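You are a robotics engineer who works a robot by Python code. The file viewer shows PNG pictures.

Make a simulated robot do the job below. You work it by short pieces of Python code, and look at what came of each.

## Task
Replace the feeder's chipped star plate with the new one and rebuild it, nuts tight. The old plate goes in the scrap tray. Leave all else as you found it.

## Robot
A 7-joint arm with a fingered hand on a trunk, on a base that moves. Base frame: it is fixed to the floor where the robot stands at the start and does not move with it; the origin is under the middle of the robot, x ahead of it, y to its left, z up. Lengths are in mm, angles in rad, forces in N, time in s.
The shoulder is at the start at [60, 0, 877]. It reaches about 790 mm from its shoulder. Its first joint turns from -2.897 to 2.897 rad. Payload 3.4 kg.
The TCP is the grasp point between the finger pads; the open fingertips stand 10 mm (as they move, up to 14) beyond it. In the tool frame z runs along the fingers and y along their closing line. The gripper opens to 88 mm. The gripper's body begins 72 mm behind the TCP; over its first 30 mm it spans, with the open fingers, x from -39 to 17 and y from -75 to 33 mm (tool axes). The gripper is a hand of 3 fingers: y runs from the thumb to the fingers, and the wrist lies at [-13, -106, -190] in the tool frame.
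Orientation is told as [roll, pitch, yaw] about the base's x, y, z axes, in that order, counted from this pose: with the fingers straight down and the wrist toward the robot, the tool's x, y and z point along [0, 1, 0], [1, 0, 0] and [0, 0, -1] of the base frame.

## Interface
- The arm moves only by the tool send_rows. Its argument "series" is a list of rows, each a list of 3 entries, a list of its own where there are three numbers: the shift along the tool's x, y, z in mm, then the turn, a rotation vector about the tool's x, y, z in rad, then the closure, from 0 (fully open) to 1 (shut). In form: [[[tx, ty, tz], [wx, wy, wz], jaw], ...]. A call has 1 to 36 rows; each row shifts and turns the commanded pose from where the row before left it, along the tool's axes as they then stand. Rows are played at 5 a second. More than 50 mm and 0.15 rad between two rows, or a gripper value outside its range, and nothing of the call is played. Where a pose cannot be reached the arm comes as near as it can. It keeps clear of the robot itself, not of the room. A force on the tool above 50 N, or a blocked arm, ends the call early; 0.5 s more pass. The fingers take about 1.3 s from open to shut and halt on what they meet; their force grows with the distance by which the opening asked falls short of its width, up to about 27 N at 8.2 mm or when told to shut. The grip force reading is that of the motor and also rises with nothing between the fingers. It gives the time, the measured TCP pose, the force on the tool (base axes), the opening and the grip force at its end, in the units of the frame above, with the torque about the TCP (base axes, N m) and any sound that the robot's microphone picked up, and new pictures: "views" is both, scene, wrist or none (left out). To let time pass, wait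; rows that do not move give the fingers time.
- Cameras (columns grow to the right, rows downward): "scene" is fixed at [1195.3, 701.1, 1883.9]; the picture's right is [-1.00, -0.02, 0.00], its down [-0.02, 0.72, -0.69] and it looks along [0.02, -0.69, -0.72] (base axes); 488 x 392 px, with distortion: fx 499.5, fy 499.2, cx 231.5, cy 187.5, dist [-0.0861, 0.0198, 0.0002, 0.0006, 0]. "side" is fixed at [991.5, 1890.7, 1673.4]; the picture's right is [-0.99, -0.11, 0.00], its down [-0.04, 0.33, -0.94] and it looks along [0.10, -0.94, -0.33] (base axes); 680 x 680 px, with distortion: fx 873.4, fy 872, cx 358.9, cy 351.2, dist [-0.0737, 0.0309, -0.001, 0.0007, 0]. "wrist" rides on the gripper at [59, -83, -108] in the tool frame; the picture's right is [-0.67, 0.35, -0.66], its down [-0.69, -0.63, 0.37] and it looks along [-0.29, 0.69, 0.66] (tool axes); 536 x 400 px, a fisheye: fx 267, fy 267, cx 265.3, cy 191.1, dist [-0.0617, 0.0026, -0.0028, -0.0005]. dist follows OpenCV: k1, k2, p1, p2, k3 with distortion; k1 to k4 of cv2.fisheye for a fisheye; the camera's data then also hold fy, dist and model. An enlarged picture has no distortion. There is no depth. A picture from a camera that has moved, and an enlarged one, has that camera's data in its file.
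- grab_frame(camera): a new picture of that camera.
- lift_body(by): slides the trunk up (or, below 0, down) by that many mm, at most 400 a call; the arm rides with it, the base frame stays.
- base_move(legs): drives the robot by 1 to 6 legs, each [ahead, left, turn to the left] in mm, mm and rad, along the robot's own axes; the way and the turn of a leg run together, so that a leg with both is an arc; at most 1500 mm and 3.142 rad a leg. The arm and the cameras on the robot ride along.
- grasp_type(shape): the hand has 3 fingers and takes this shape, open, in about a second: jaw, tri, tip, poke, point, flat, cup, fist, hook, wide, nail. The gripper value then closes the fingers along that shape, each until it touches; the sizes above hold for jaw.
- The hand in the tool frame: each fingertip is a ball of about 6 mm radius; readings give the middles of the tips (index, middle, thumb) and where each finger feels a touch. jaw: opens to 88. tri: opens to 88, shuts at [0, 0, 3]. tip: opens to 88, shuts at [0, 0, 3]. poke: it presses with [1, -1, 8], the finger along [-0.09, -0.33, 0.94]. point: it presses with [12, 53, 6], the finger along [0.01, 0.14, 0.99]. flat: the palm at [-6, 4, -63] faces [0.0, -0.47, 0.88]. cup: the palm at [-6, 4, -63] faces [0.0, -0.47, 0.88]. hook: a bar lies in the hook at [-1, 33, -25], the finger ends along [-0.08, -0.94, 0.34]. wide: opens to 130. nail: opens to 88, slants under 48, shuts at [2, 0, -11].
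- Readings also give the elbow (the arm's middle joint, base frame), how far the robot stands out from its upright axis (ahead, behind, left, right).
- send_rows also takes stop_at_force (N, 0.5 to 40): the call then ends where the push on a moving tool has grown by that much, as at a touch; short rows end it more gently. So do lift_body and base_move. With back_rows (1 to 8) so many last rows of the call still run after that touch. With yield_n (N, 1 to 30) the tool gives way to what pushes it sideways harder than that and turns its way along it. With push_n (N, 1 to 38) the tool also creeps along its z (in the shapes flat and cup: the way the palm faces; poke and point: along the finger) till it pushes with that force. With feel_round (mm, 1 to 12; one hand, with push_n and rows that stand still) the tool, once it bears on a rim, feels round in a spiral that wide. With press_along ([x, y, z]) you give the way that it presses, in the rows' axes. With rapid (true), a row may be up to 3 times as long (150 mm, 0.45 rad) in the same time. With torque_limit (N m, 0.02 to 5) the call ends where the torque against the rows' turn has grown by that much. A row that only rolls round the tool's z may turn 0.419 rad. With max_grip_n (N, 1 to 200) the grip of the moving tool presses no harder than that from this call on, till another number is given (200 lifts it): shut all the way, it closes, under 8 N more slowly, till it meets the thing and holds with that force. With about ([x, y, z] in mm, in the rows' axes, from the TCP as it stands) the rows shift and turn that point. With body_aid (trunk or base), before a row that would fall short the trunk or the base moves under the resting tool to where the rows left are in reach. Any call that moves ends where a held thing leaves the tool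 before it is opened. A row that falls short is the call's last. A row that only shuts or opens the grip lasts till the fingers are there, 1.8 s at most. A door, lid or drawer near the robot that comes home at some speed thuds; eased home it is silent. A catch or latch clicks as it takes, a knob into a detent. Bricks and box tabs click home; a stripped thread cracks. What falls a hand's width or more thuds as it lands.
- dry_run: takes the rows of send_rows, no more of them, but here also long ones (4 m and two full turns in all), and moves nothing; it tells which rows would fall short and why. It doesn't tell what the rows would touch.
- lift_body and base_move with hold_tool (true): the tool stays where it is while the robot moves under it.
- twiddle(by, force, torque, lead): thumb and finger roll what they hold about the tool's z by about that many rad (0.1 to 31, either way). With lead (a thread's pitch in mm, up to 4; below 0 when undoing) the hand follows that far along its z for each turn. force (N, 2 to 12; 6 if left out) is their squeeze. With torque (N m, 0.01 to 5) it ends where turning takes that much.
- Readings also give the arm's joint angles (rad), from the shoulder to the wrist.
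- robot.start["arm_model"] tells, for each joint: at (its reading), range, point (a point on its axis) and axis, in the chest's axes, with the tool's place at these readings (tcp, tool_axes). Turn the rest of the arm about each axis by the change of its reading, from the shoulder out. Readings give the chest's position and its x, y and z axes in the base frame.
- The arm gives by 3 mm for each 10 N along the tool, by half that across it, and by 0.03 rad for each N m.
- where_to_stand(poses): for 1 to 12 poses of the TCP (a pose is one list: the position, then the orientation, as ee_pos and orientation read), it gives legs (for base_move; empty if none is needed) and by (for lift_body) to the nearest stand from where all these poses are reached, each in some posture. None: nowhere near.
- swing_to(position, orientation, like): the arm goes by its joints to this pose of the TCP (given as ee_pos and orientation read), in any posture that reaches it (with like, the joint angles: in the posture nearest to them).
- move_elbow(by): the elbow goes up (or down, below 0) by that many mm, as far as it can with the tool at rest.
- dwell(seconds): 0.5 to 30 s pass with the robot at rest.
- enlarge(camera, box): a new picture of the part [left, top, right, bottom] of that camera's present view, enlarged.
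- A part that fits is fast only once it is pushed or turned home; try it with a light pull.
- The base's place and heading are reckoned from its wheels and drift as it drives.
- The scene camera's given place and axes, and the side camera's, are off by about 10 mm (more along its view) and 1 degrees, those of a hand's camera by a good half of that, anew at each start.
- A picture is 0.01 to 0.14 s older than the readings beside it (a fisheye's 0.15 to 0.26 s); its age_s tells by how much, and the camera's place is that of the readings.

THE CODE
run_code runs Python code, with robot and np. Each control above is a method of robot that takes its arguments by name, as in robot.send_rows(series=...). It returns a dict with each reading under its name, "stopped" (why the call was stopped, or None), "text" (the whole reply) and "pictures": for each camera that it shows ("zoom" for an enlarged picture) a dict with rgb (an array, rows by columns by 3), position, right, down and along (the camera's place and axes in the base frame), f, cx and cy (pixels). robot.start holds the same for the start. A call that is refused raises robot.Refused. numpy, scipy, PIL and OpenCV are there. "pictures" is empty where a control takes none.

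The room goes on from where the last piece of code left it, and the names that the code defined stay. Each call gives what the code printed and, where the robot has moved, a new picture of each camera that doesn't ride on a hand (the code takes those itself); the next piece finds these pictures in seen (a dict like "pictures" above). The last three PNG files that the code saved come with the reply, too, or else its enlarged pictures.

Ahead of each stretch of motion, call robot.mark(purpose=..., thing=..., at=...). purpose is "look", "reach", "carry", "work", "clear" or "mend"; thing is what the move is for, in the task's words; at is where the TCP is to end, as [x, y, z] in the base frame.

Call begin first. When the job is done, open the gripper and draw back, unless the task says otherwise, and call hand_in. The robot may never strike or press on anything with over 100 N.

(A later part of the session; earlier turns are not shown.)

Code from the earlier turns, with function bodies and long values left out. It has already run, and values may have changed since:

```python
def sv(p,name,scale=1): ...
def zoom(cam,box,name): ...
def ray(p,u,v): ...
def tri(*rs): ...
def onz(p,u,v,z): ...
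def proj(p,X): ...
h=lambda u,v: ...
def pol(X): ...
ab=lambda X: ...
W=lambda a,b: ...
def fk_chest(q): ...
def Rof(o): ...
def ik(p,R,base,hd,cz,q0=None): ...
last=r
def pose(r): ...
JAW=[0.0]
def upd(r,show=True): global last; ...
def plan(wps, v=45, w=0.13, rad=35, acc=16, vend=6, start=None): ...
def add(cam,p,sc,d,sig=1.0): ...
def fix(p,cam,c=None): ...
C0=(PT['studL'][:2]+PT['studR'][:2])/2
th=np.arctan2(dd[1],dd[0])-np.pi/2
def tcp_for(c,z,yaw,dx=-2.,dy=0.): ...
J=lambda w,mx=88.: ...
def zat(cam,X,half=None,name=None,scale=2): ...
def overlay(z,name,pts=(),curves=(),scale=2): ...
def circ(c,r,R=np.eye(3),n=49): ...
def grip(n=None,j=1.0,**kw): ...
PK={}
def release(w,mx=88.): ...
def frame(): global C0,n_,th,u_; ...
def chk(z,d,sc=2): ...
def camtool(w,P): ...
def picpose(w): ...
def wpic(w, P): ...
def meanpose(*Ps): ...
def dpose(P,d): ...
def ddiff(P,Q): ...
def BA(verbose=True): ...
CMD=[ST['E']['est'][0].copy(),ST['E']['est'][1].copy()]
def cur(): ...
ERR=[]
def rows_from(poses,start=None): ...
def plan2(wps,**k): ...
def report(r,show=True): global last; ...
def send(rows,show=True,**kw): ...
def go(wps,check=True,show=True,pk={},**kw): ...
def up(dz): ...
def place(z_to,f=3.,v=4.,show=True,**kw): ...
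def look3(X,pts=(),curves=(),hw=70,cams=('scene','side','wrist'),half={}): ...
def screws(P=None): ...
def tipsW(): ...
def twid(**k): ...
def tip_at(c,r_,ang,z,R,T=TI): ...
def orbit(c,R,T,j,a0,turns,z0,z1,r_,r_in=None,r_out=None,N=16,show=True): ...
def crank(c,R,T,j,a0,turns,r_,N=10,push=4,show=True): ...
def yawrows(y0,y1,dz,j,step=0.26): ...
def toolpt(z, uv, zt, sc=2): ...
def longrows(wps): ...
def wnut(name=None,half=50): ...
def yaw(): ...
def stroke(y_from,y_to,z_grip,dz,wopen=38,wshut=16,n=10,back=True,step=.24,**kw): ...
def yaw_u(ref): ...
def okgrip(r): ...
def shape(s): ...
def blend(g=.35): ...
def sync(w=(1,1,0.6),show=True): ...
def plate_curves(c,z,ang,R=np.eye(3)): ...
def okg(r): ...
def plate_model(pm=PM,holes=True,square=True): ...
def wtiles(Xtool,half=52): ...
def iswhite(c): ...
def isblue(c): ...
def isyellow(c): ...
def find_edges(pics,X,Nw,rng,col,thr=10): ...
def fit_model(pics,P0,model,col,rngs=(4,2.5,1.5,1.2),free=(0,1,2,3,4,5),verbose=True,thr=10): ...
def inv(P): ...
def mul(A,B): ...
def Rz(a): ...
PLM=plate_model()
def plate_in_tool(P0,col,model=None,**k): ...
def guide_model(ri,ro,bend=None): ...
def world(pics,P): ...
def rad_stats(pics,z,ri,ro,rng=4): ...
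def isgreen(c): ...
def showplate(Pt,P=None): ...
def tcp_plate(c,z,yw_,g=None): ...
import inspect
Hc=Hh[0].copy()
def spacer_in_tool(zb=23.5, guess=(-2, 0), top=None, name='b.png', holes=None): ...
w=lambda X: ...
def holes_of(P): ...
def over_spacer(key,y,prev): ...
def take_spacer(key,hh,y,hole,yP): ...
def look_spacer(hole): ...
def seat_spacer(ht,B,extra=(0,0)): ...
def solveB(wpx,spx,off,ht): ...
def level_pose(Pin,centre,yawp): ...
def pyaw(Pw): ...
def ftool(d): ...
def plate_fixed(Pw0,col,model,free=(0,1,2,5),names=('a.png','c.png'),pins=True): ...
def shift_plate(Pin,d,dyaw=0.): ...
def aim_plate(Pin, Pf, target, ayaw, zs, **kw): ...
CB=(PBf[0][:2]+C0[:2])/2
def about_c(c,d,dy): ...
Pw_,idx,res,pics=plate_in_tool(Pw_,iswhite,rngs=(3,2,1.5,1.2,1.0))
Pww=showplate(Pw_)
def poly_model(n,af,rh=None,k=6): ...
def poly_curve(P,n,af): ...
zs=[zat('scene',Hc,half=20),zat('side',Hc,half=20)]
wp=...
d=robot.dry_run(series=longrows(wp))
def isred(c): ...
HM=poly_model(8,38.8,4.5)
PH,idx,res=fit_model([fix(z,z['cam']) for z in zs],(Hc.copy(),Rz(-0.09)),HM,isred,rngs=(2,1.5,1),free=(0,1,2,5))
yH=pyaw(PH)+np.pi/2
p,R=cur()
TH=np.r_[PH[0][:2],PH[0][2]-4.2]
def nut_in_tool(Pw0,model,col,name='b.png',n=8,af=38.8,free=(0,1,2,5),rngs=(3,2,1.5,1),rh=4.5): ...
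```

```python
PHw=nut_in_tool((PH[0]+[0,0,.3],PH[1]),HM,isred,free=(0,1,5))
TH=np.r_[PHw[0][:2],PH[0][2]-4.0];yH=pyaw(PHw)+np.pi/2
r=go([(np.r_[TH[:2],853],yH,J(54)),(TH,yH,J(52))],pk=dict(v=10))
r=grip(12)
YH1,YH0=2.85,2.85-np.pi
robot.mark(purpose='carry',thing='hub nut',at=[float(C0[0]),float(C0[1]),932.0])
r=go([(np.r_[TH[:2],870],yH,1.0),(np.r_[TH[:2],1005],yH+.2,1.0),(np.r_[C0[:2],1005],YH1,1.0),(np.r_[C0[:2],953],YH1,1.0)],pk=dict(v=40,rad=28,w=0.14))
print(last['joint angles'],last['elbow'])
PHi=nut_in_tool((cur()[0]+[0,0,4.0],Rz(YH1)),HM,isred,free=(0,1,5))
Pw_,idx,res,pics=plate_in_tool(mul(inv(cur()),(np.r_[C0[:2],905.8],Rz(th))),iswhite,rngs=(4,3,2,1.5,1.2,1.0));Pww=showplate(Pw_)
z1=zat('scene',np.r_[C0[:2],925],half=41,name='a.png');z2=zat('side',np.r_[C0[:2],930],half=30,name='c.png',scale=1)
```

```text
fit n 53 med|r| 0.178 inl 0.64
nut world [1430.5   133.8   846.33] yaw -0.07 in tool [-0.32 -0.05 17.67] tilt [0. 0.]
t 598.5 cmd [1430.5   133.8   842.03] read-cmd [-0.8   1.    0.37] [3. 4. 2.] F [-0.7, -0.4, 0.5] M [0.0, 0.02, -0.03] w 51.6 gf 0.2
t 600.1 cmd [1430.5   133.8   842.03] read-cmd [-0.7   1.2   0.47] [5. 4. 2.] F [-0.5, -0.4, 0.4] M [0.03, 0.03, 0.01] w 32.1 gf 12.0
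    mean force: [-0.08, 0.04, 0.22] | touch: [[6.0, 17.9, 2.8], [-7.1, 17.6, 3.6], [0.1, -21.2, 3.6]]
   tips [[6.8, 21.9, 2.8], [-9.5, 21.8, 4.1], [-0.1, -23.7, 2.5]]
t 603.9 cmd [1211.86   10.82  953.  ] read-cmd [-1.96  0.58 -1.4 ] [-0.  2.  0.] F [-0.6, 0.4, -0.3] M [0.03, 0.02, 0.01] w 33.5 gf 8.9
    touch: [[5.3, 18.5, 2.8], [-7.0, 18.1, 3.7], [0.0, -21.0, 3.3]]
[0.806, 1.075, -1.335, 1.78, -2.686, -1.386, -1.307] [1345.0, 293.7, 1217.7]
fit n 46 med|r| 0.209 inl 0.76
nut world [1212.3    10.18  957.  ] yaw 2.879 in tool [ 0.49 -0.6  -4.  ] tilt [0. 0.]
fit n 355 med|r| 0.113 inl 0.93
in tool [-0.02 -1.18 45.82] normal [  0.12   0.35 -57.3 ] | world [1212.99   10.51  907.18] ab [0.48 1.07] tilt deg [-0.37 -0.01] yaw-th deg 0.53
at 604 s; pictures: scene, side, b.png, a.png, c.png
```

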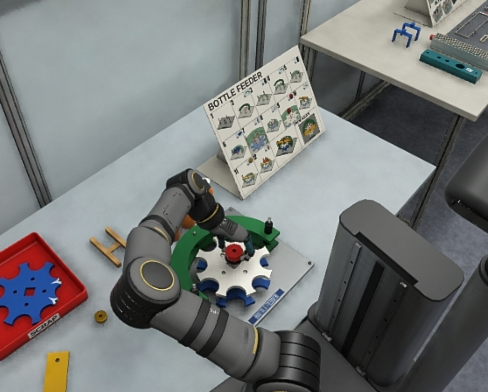

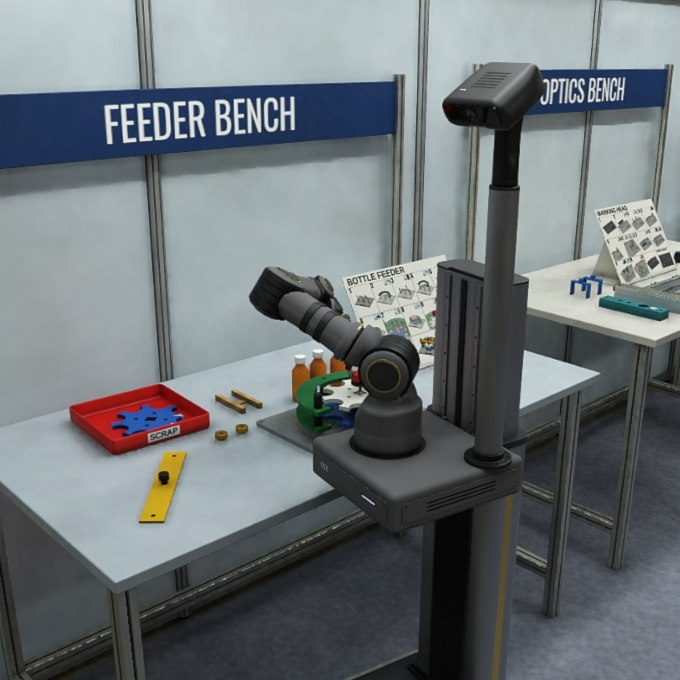

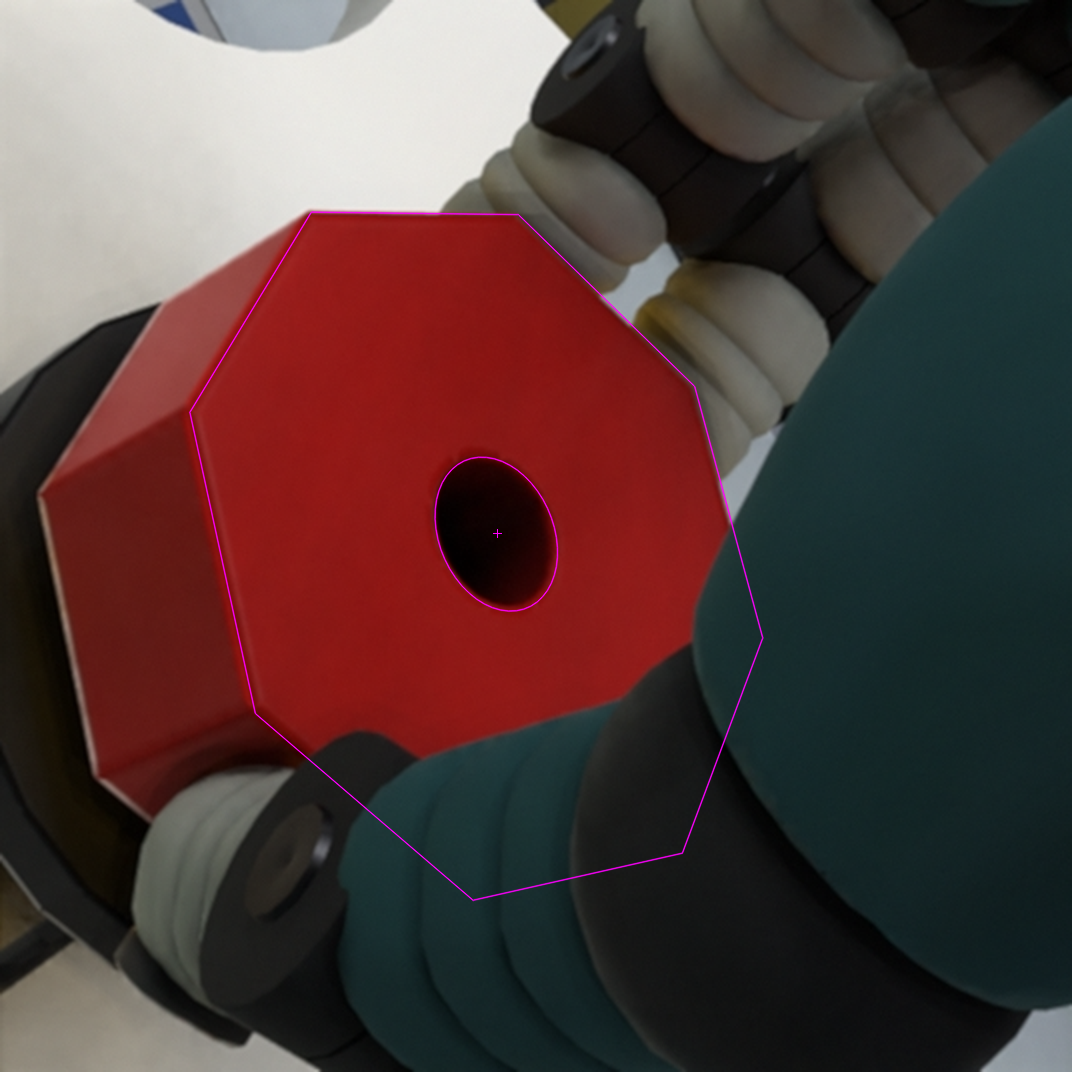

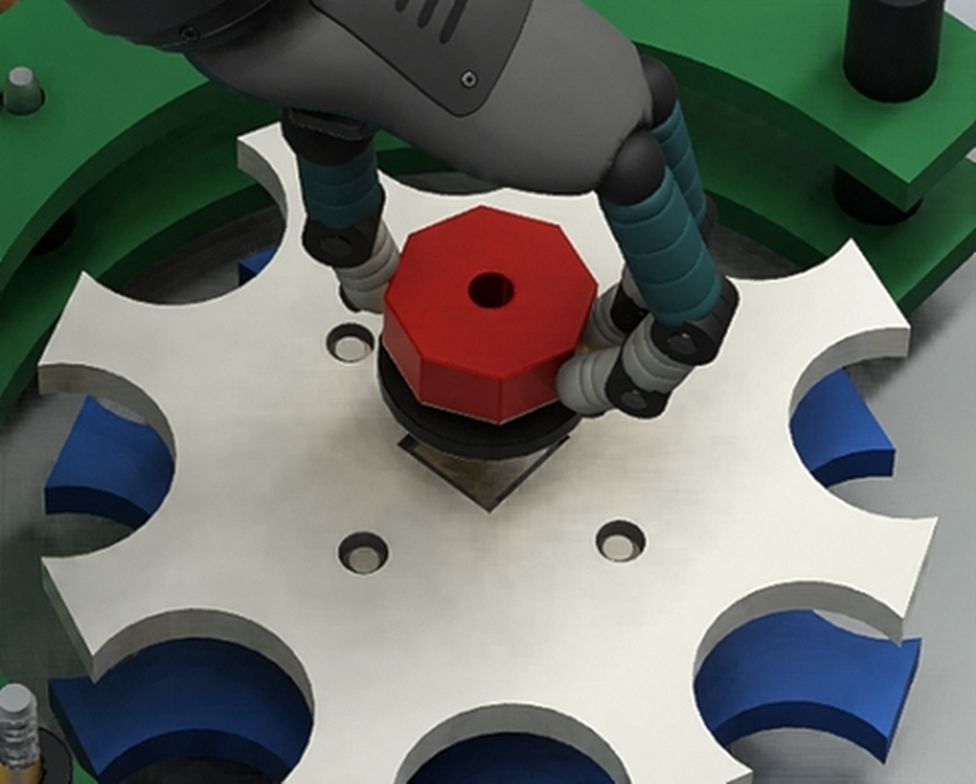

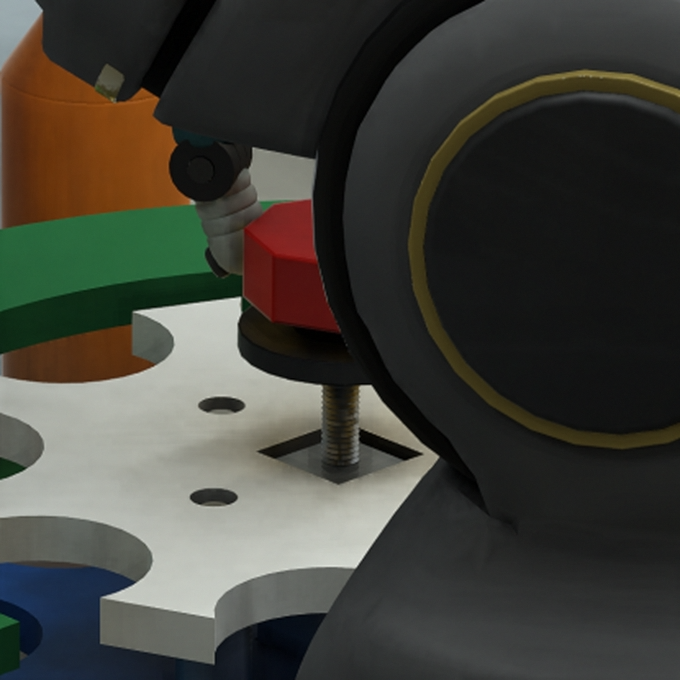

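```python
e1=onz(fix(z1,'scene'),*h(492,290),955.6);print('scene says nut at',e1,C0[:2]-e1[:2])
d=(np.array([0.7,0.8])+(C0[:2]-e1[:2]))/2;print(d)
p,R=cur()
r=send(rows_from([(p+np.r_[d,-dz],R,1.0) for dz in (1.5,4,6.5,9.5,12.5,15.5,18,20,21.5,23,24.5)]),stop_at_force=2.5)
Pw_,idx,res,pics=plate_in_tool(mul(inv(cur()),Pww),iswhite,rngs=(3,2,1.5,1.2,1.0));Pww=showplate(Pw_)
PHi=nut_in_tool((cur()[0]+[0,0,4.0],Rz(YH1)),HM,isred,free=(0,1,5))
z2=zat('side',np.r_[C0[:2],920],half=20,name='c.png',scale=1)
```

```text
scene says nut at [1211.02    9.73  955.6 ] [0.84 1.09]
[0.77 0.95]
t 606.2 cmd [1212.63   11.77  932.29] read-cmd [-0.73 -1.27  0.01] [0. 4. 0.] F [-1.6, 2.1, -0.4] M [0.01, 0.02, 0.02] w 33.6 gf 10.9
    touch: [[4.3, 18.9, 2.9], [-7.6, 19.1, 3.2], [0.1, -19.6, 2.2]] | stopped in row 9: the force on the tool changed by as much as was asked; the commanded pose now lies on the row's line, as far along as the tool got
fit n 349 med|r| 0.106 inl 0.92
in tool [ 0.55 -0.09 27.56] normal [  0.16   0.26 -57.3 ] | world [1212.56   11.22  904.73] ab [0.75 0.28] tilt deg [-0.29 -0.07] yaw-th deg 0.59
fit n 46 med|r| 0.185 inl 0.78
nut world [1212.45   11.82  936.29] yaw 2.888 in tool [ 0.01  0.19 -4.  ] tilt [0. 0.]
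at 606 s; pictures: scene, side, b.png, c.png
```

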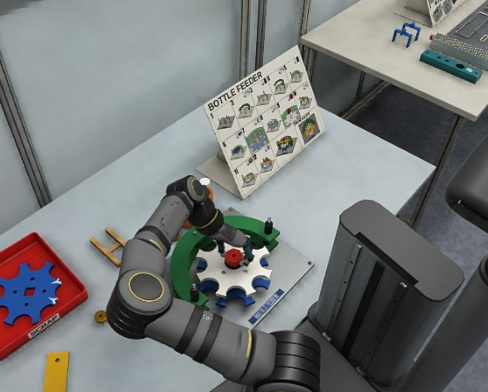

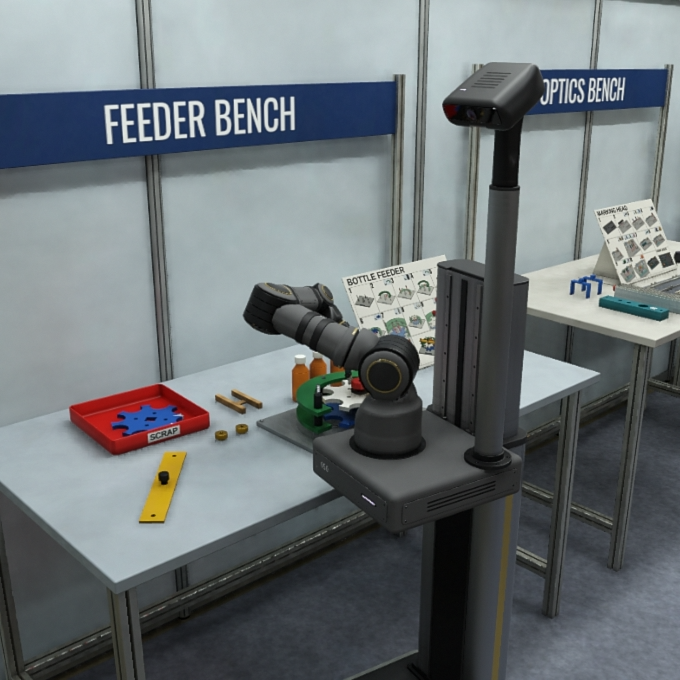

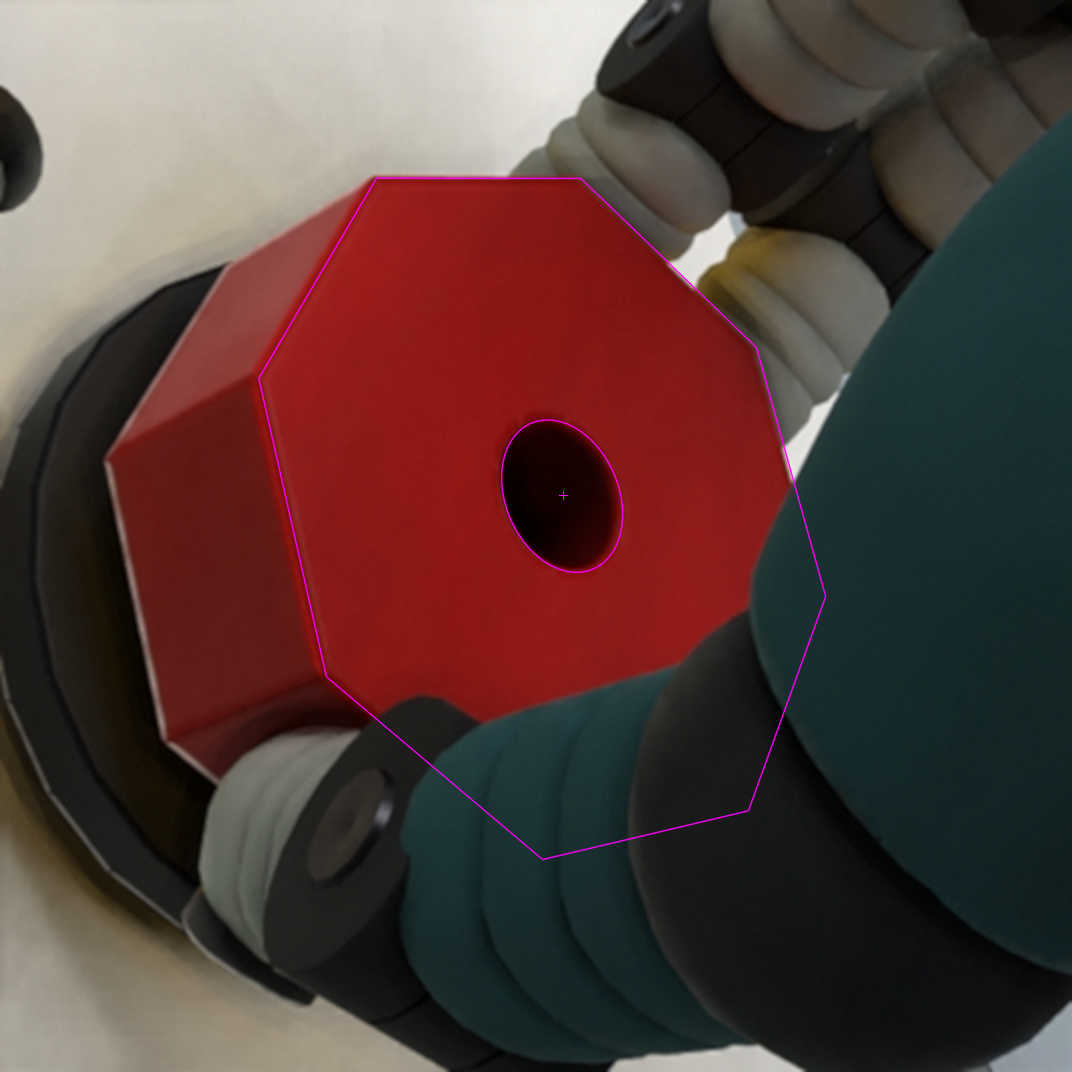

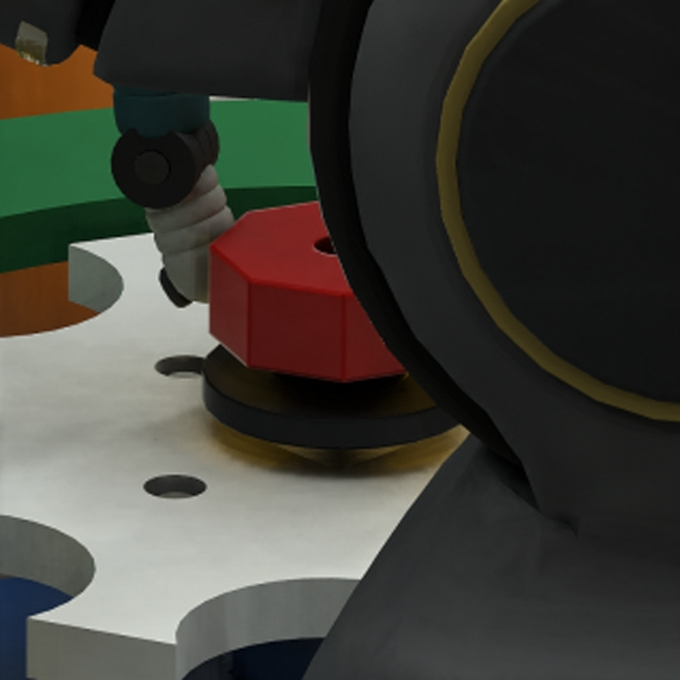

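```python
robot.mark(purpose='work',thing='hub nut',at=[float(C0[0]),float(C0[1]),926.8])
def hubz(name='c.png'):
    z=zat('side',np.r_[C0[:2],920],half=20);cs=[circ(np.r_[C0[:2],zz],21) for zz in (905.8,)];overlay(z,name,[np.r_[C0[:2],930.8]],cs,scale=1);return z
zH0=hubz('a.png')
R=cur()[1];dl=R.T@np.array([-0.3,0.4,0])
rows=[[[float(dl[0]),float(dl[1]),1.0],[0,0,0],1.0]]+yawrows(YH1,YH0,-0.6,1.0,step=.22)
r=send(rows,push_n=3,torque_limit=0.25)
print(last['joint angles'],yaw())
Pw_,idx,res,pics=plate_in_tool(mul(inv(cur()),Pww),iswhite,rngs=(4,3,2,1.5,1.2,1.0));Pww=showplate(Pw_)
PHi=nut_in_tool((cur()[0]+[0,0,4.0],Rz(yaw())),HM,isred,free=(0,1,5));hubz()
```

```text
t 610.1 cmd [1212.33   12.17  932.2 ] read-cmd [ 0.57 -2.67  0.  ] [ 4. -4. 10.] F [0.9, -3.8, 1.5] M [0.01, 0.01, 0.03] w 31.8 gf 11.5
    touch: [[4.9, 19.6, 3.4], [-7.3, 17.5, 2.7], [1.0, -19.8, 3.2]]
[1.086, 1.035, -1.431, 2.182, -1.443, -1.576, 0.862] -0.2915926535897937
fit n 365 med|r| 0.118 inl 0.93
in tool [ 0.32  0.21 26.85] normal [  0.3    0.22 -57.3 ] | world [1212.63   12.41  905.35] ab [ 1.71 -0.43] tilt deg [0.3  0.22] yaw-th deg -1.08
fit n 43 med|r| 0.11 inl 0.95
nut world [1212.6    13.09  936.2 ] yaw -0.233 in tool [ 0.96 -0.   -4.  ] tilt [0. 0.]
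at 610 s; pictures: scene, side, a.png, b.png, c.png
```

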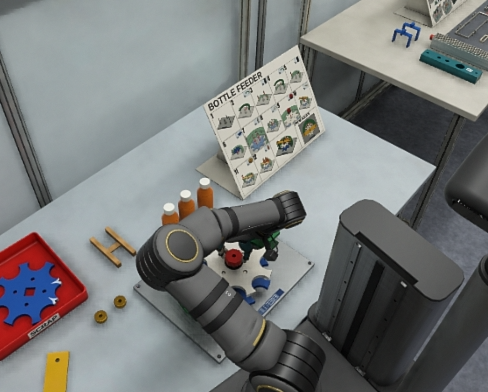

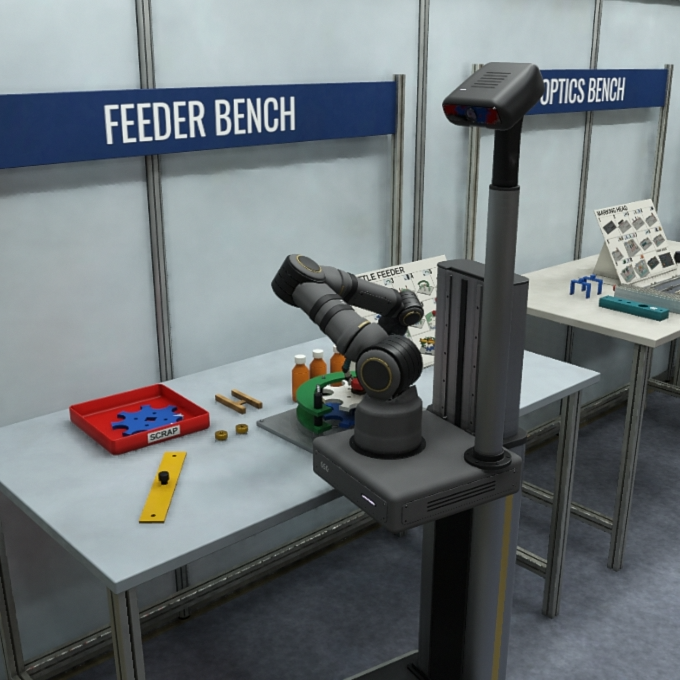

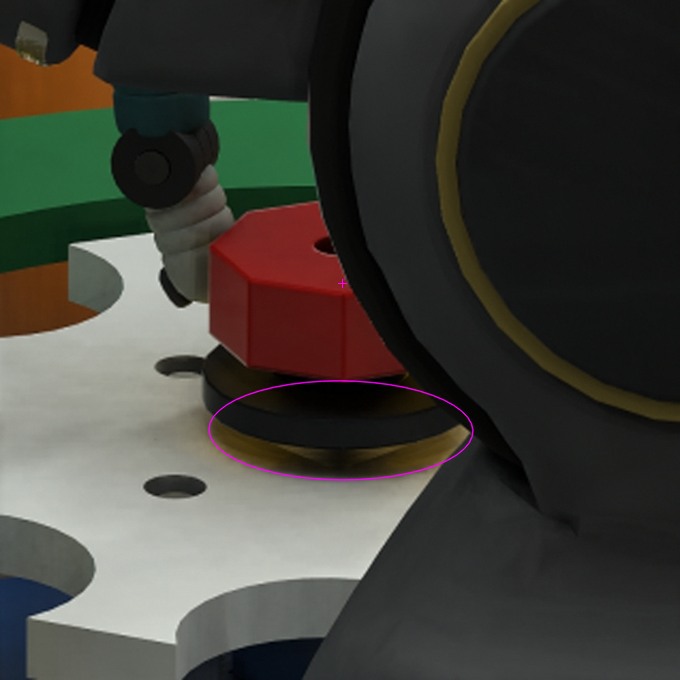

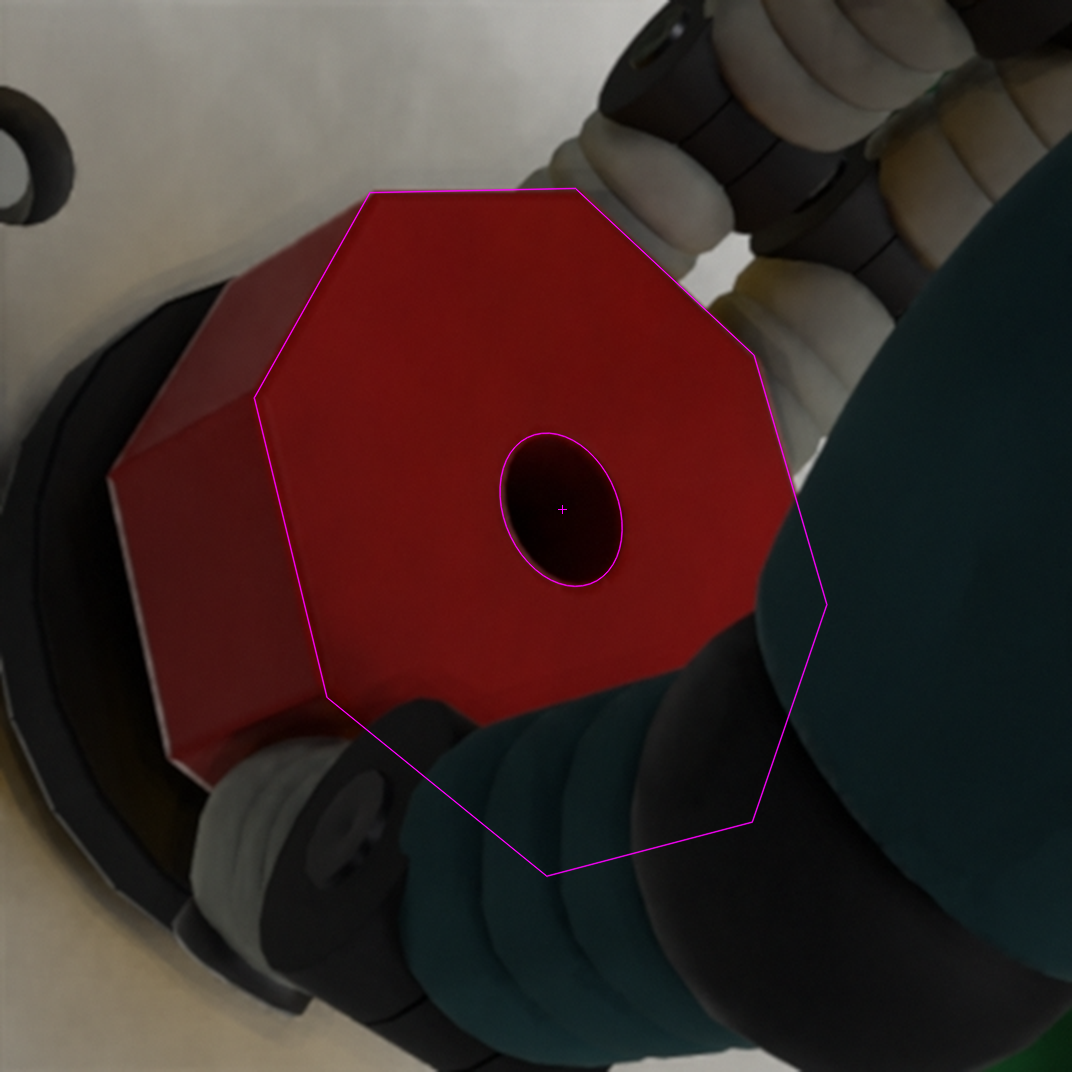

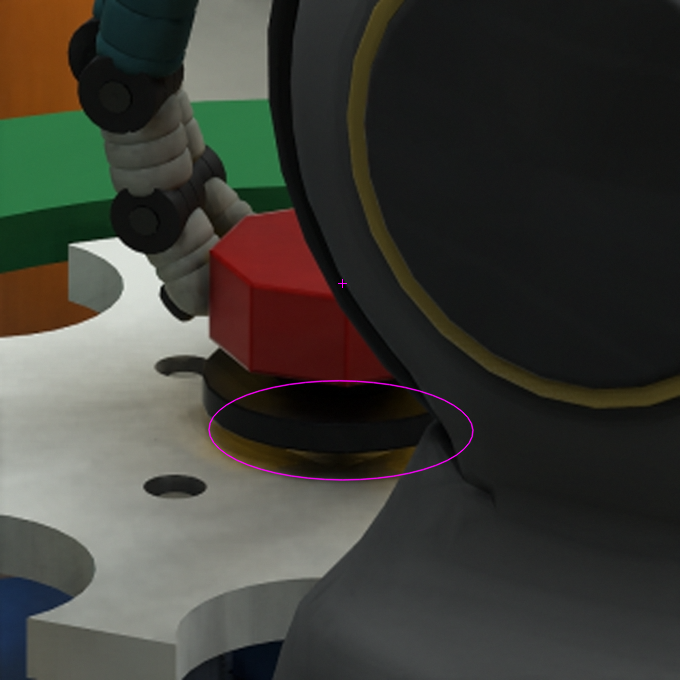

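```python
def stroke2(c,y_from,y_to,z_grip,dz,wopen=52,wshut=24,n=12,step=.24,**kw):
    j=J(wopen);rows=[[[0,0,0],[0,0,0],j]] if JAW[0]>j+.05 else []
    p,R=cur();y0=yaw_u(y_to);nn=int(np.ceil(abs(y_from-y0)/.32));s=np.linspace(0,1,nn+2);s=((3*s**2-2*s**3)*.5+s*.5)[1:]
    back=yawrows(y0,y_from,z_grip-p[2],j,step=.32)
    dl=R.T@np.r_[np.array(c[:2])-p[:2],0];first=rows[0] if rows else [[0,0,0],[0,0,0],j]
    first=[[float(dl[0]),float(dl[1]),0],[0,0,0],j]
    r=send([first]+back,False)
    if r['stopped']: print(r['text']);return r
    e0=last['elbow']
    r=send([[[0,0,0],[0,0,0],J(wshut)]]+yawrows(y_from,y_to,dz,J(wshut),step=step),False,max_grip_n=n,**kw)
    print('t',r['time'],'z',round(CMD[0][2],1),'yaw',round(yaw_u(y_to),2),'e',ERR[-1][:3],'F',r['ft_force'],'M',r['moment'][2],'w',r['gripper_width'],'gf',r['gripper_force'],'elb',e0[2],r['elbow'][2],'trunk',r['trunk travel left (down, up)'][1],'LEANT' if 'leant' in r['text'] else '')
    return r
cH=np.array([1212.4,11.4]);zg=932.0
for i in range(3):
    r=stroke2(cH,YH1,YH0,zg,-0.625,torque_limit=0.2);zg-=0.625
    if r['stopped']: break
hubz();wnut('b.png')
```

```text
t 619.3 z 931.4 yaw -0.29 e [-1.3  -1.3  -0.48] F [-0.3, -2.4, 0.4] M 0.03 w 31.4 gf 11.8 elb 1201.7 1280.7 trunk 14.0 
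t 627.4 z 930.8 yaw -0.29 e [-0.7  -2.9   0.15] F [1.0, -2.8, 0.2] M 0.03 w 31.3 gf 12.2 elb 1197.4 1280.4 trunk 14.0 
t 635.4 z 930.1 yaw -0.29 e [-1.2  -1.1  -0.52] F [1.7, -3.3, 0.6] M 0.02 w 31.0 gf 12.0 elb 1198.5 1280.7 trunk 14.0
at 635 s; pictures: scene, side, c.png, b.png
```

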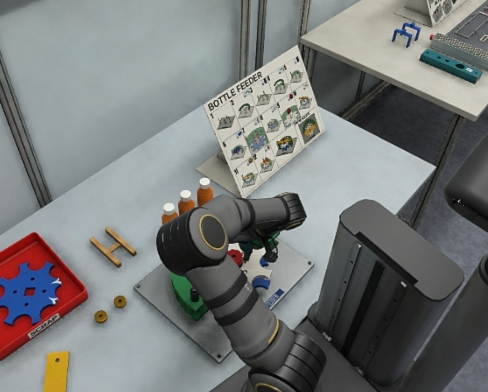

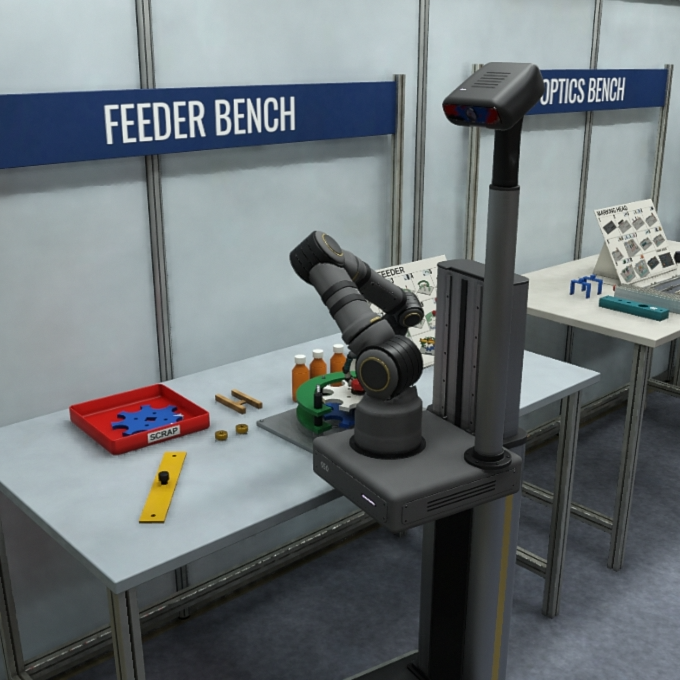

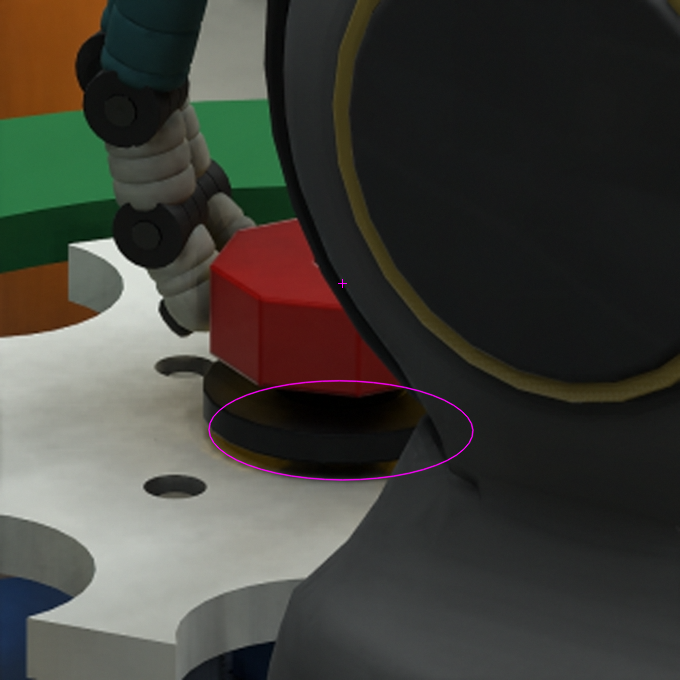

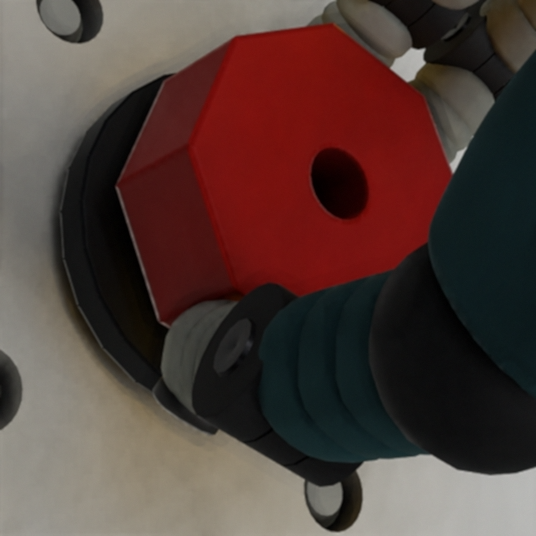

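```python
cH=np.array([1212.6,11.0])
for i in range(5):
    r=stroke2(cH,YH1,YH0,zg,-0.625,torque_limit=0.15,step=.24 if i<3 else .2);zg-=0.625
    if r['stopped']: break
hubz();wnut('b.png');print(last['text'])
```

```text
t 644.0 z 929.5 yaw -0.29 e [-1.  -0.4 -0.4] F [2.0, 0.2, 0.0] M 0.06 w 31.7 gf 12.0 elb 1197.7 1281.6 trunk 14.0 
t 652.8 z 928.9 yaw -0.29 e [-1.4  -1.3   0.83] F [1.0, 1.3, -0.1] M 0.04 w 32.2 gf 8.3 elb 1196.4 1274.8 trunk 14.0 
t 660.9 z 928.2 yaw -0.29 e [ 0.2  -0.7   0.05] F [1.9, 0.0, 0.5] M 0.04 w 31.4 gf 11.7 elb 1204.5 1282.3 trunk 14.0 
t 670.0 cmd [1212.6    11.    927.63] read-cmd [-1.2  -0.2   1.77] [ 4. -3.  0.] F [0.3, 1.4, -0.1] M [-0.02, 0.0, 0.19] w 32.2 gf 11.8
    touch: [[4.4, 19.0, 3.1], [-6.8, 18.1, 4.4], [-0.6, -20.5, 1.7]] | stopped in row 18: the torque grew by the amount asked; the commanded pose is now the measured one
t 670.0 z 927.6 yaw -0.28 e [-1.2  -0.2   1.77] F [0.3, 1.4, -0.1] M 0.19 w 32.2 gf 11.8 elb 1198.2 1282.0 trunk 14.0 
time: 670.0
ee_pos: [1211.4, 10.8, 929.4]
orientation: [0.005, -0.002, -0.283]
ft_force: [0.3, 1.4, -0.1]
moment: [-0.02, 0.0, 0.19]
gripper_width: 32.2
gripper_force: 11.8
shape: jaw
fingertips: [[6.4, 22.1, 1.9], [-9.4, 21.6, 4.3], [-1.7, -23.7, 2.1]]
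touch: [[4.4, 19.0, 3.1], [-6.8, 18.1, 4.4], [-0.6, -20.5, 1.7]]
joint angles: [1.166, 0.768, -1.276, 2.185, -1.606, -1.335, 0.845]
elbow: [1269.9, 238.5, 1282.0]
joints allow a turn about the tool's z of: [1.396, -4.887]
trunk travel left (down, up): [-576.0, 14.0]
robot x, y, heading: [1070.6, 316.5, 0.691]
stands out: [272.0, 274.0, 280.0, 378.0]
chest position: [1069.0, 314.9, 1102.2]
chest axes: [[0.7698, 0.6383, 0.0009], [-0.6383, 0.7698, -0.0001], [-0.0007, -0.0005, 1.0]]
stopped in row 18: the torque grew by the amount asked; the commanded pose is now the measured one
at 670 s; pictures: scene, side, c.png, b.png
```

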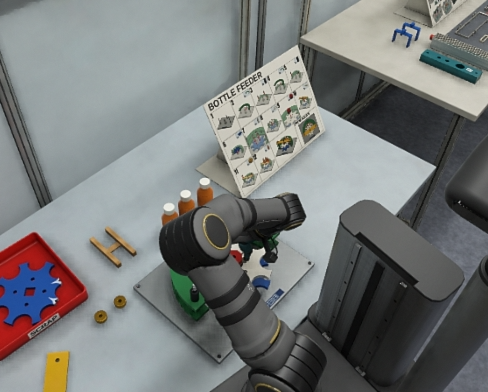

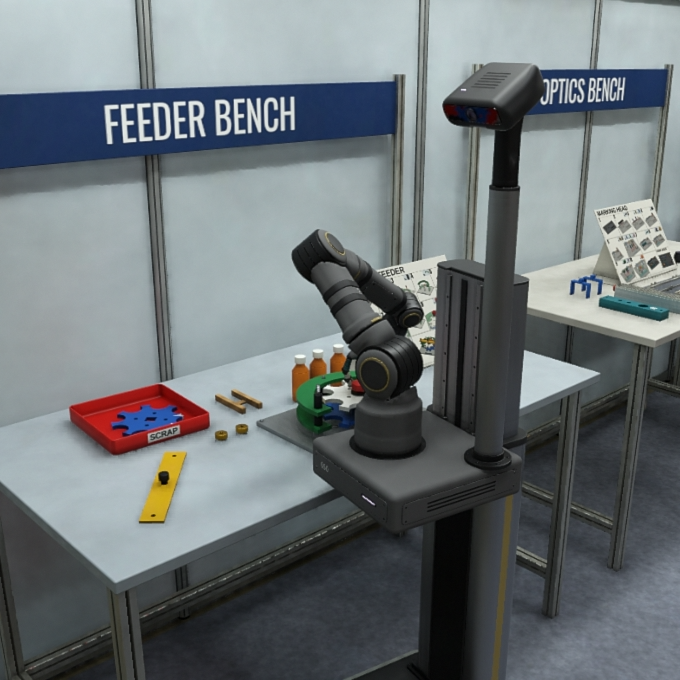

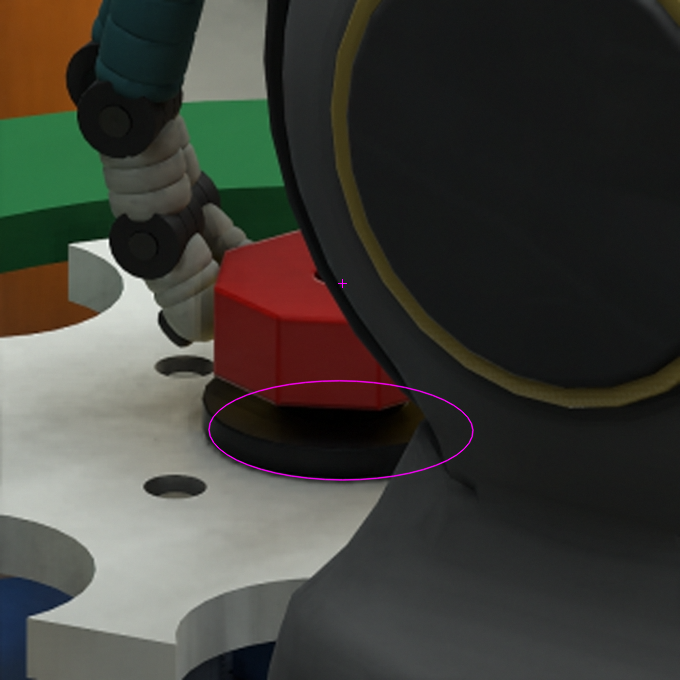

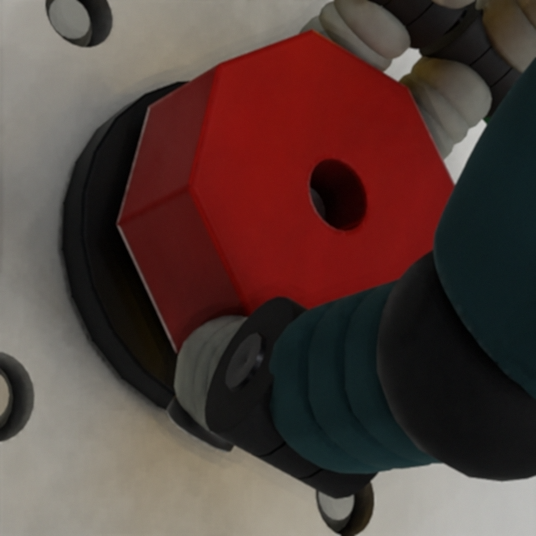

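```python
def hubyaw(g):
    z=zat('wrist',np.r_[cur()[0][:2],931],half=50);z['raw']=picpose(z);z=wpic(z,cur())
    P,idx,res=fit_model([fix(z,'wrist')],(np.r_[cur()[0][:2],cur()[0][2]+3],Rz(g)),HM,isred,rngs=(4,3,2,1.5,1),free=(0,1,5),verbose=False)
    overlay(z,'b.png',[P[0]],[poly_curve(P,8,38.8)]);return pyaw(P)
h0=hubyaw(yaw()+0.3);print('nut yaw',h0,'hand',yaw())
r=send([[[0,0,0],[0,0,0],1.0]]+[[[0,0,0],[0,0,0.03],1.0]]*18,max_grip_n=24,torque_limit=0.24)
d=robot.dwell(seconds=0.5);report(d)
h1=hubyaw(h0-0.1);print('nut yaw',h1,'hand',yaw());hubz()
```

```text
nut yaw 0.02833884534248462 hand -0.28348768984376227
t 674.0 cmd [1212.6    11.    927.63] read-cmd [-1.2  -0.4   1.87] [11. -6. -0.] F [-1.0, -1.1, 0.3] M [-0.02, 0.03, 0.41] w 28.0 gf 23.7
    touch: [[5.1, 19.8, 2.5], [-7.9, 18.5, 3.0], [0.2, -19.9, 2.5]] | stopped in row 13: the torque grew by the amount asked; the commanded pose is now the measured one
t 674.5 cmd [1212.6    11.    927.63] read-cmd [-1.   -0.2   1.87] [10. -4.  4.] F [-1.2, 0.0, -0.5] M [0.01, -0.04, 0.51] w 28.0 gf 24.0
    mean force: [-1.33, -1.57, -0.15] | touch: [[4.4, 19.7, 2.9], [-7.3, 17.5, 3.2], [-0.3, -19.7, 1.4]]
nut yaw -0.267076393122249 hand -0.5827376898437631
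at 675 s; pictures: scene, side, b.png, c.png
```

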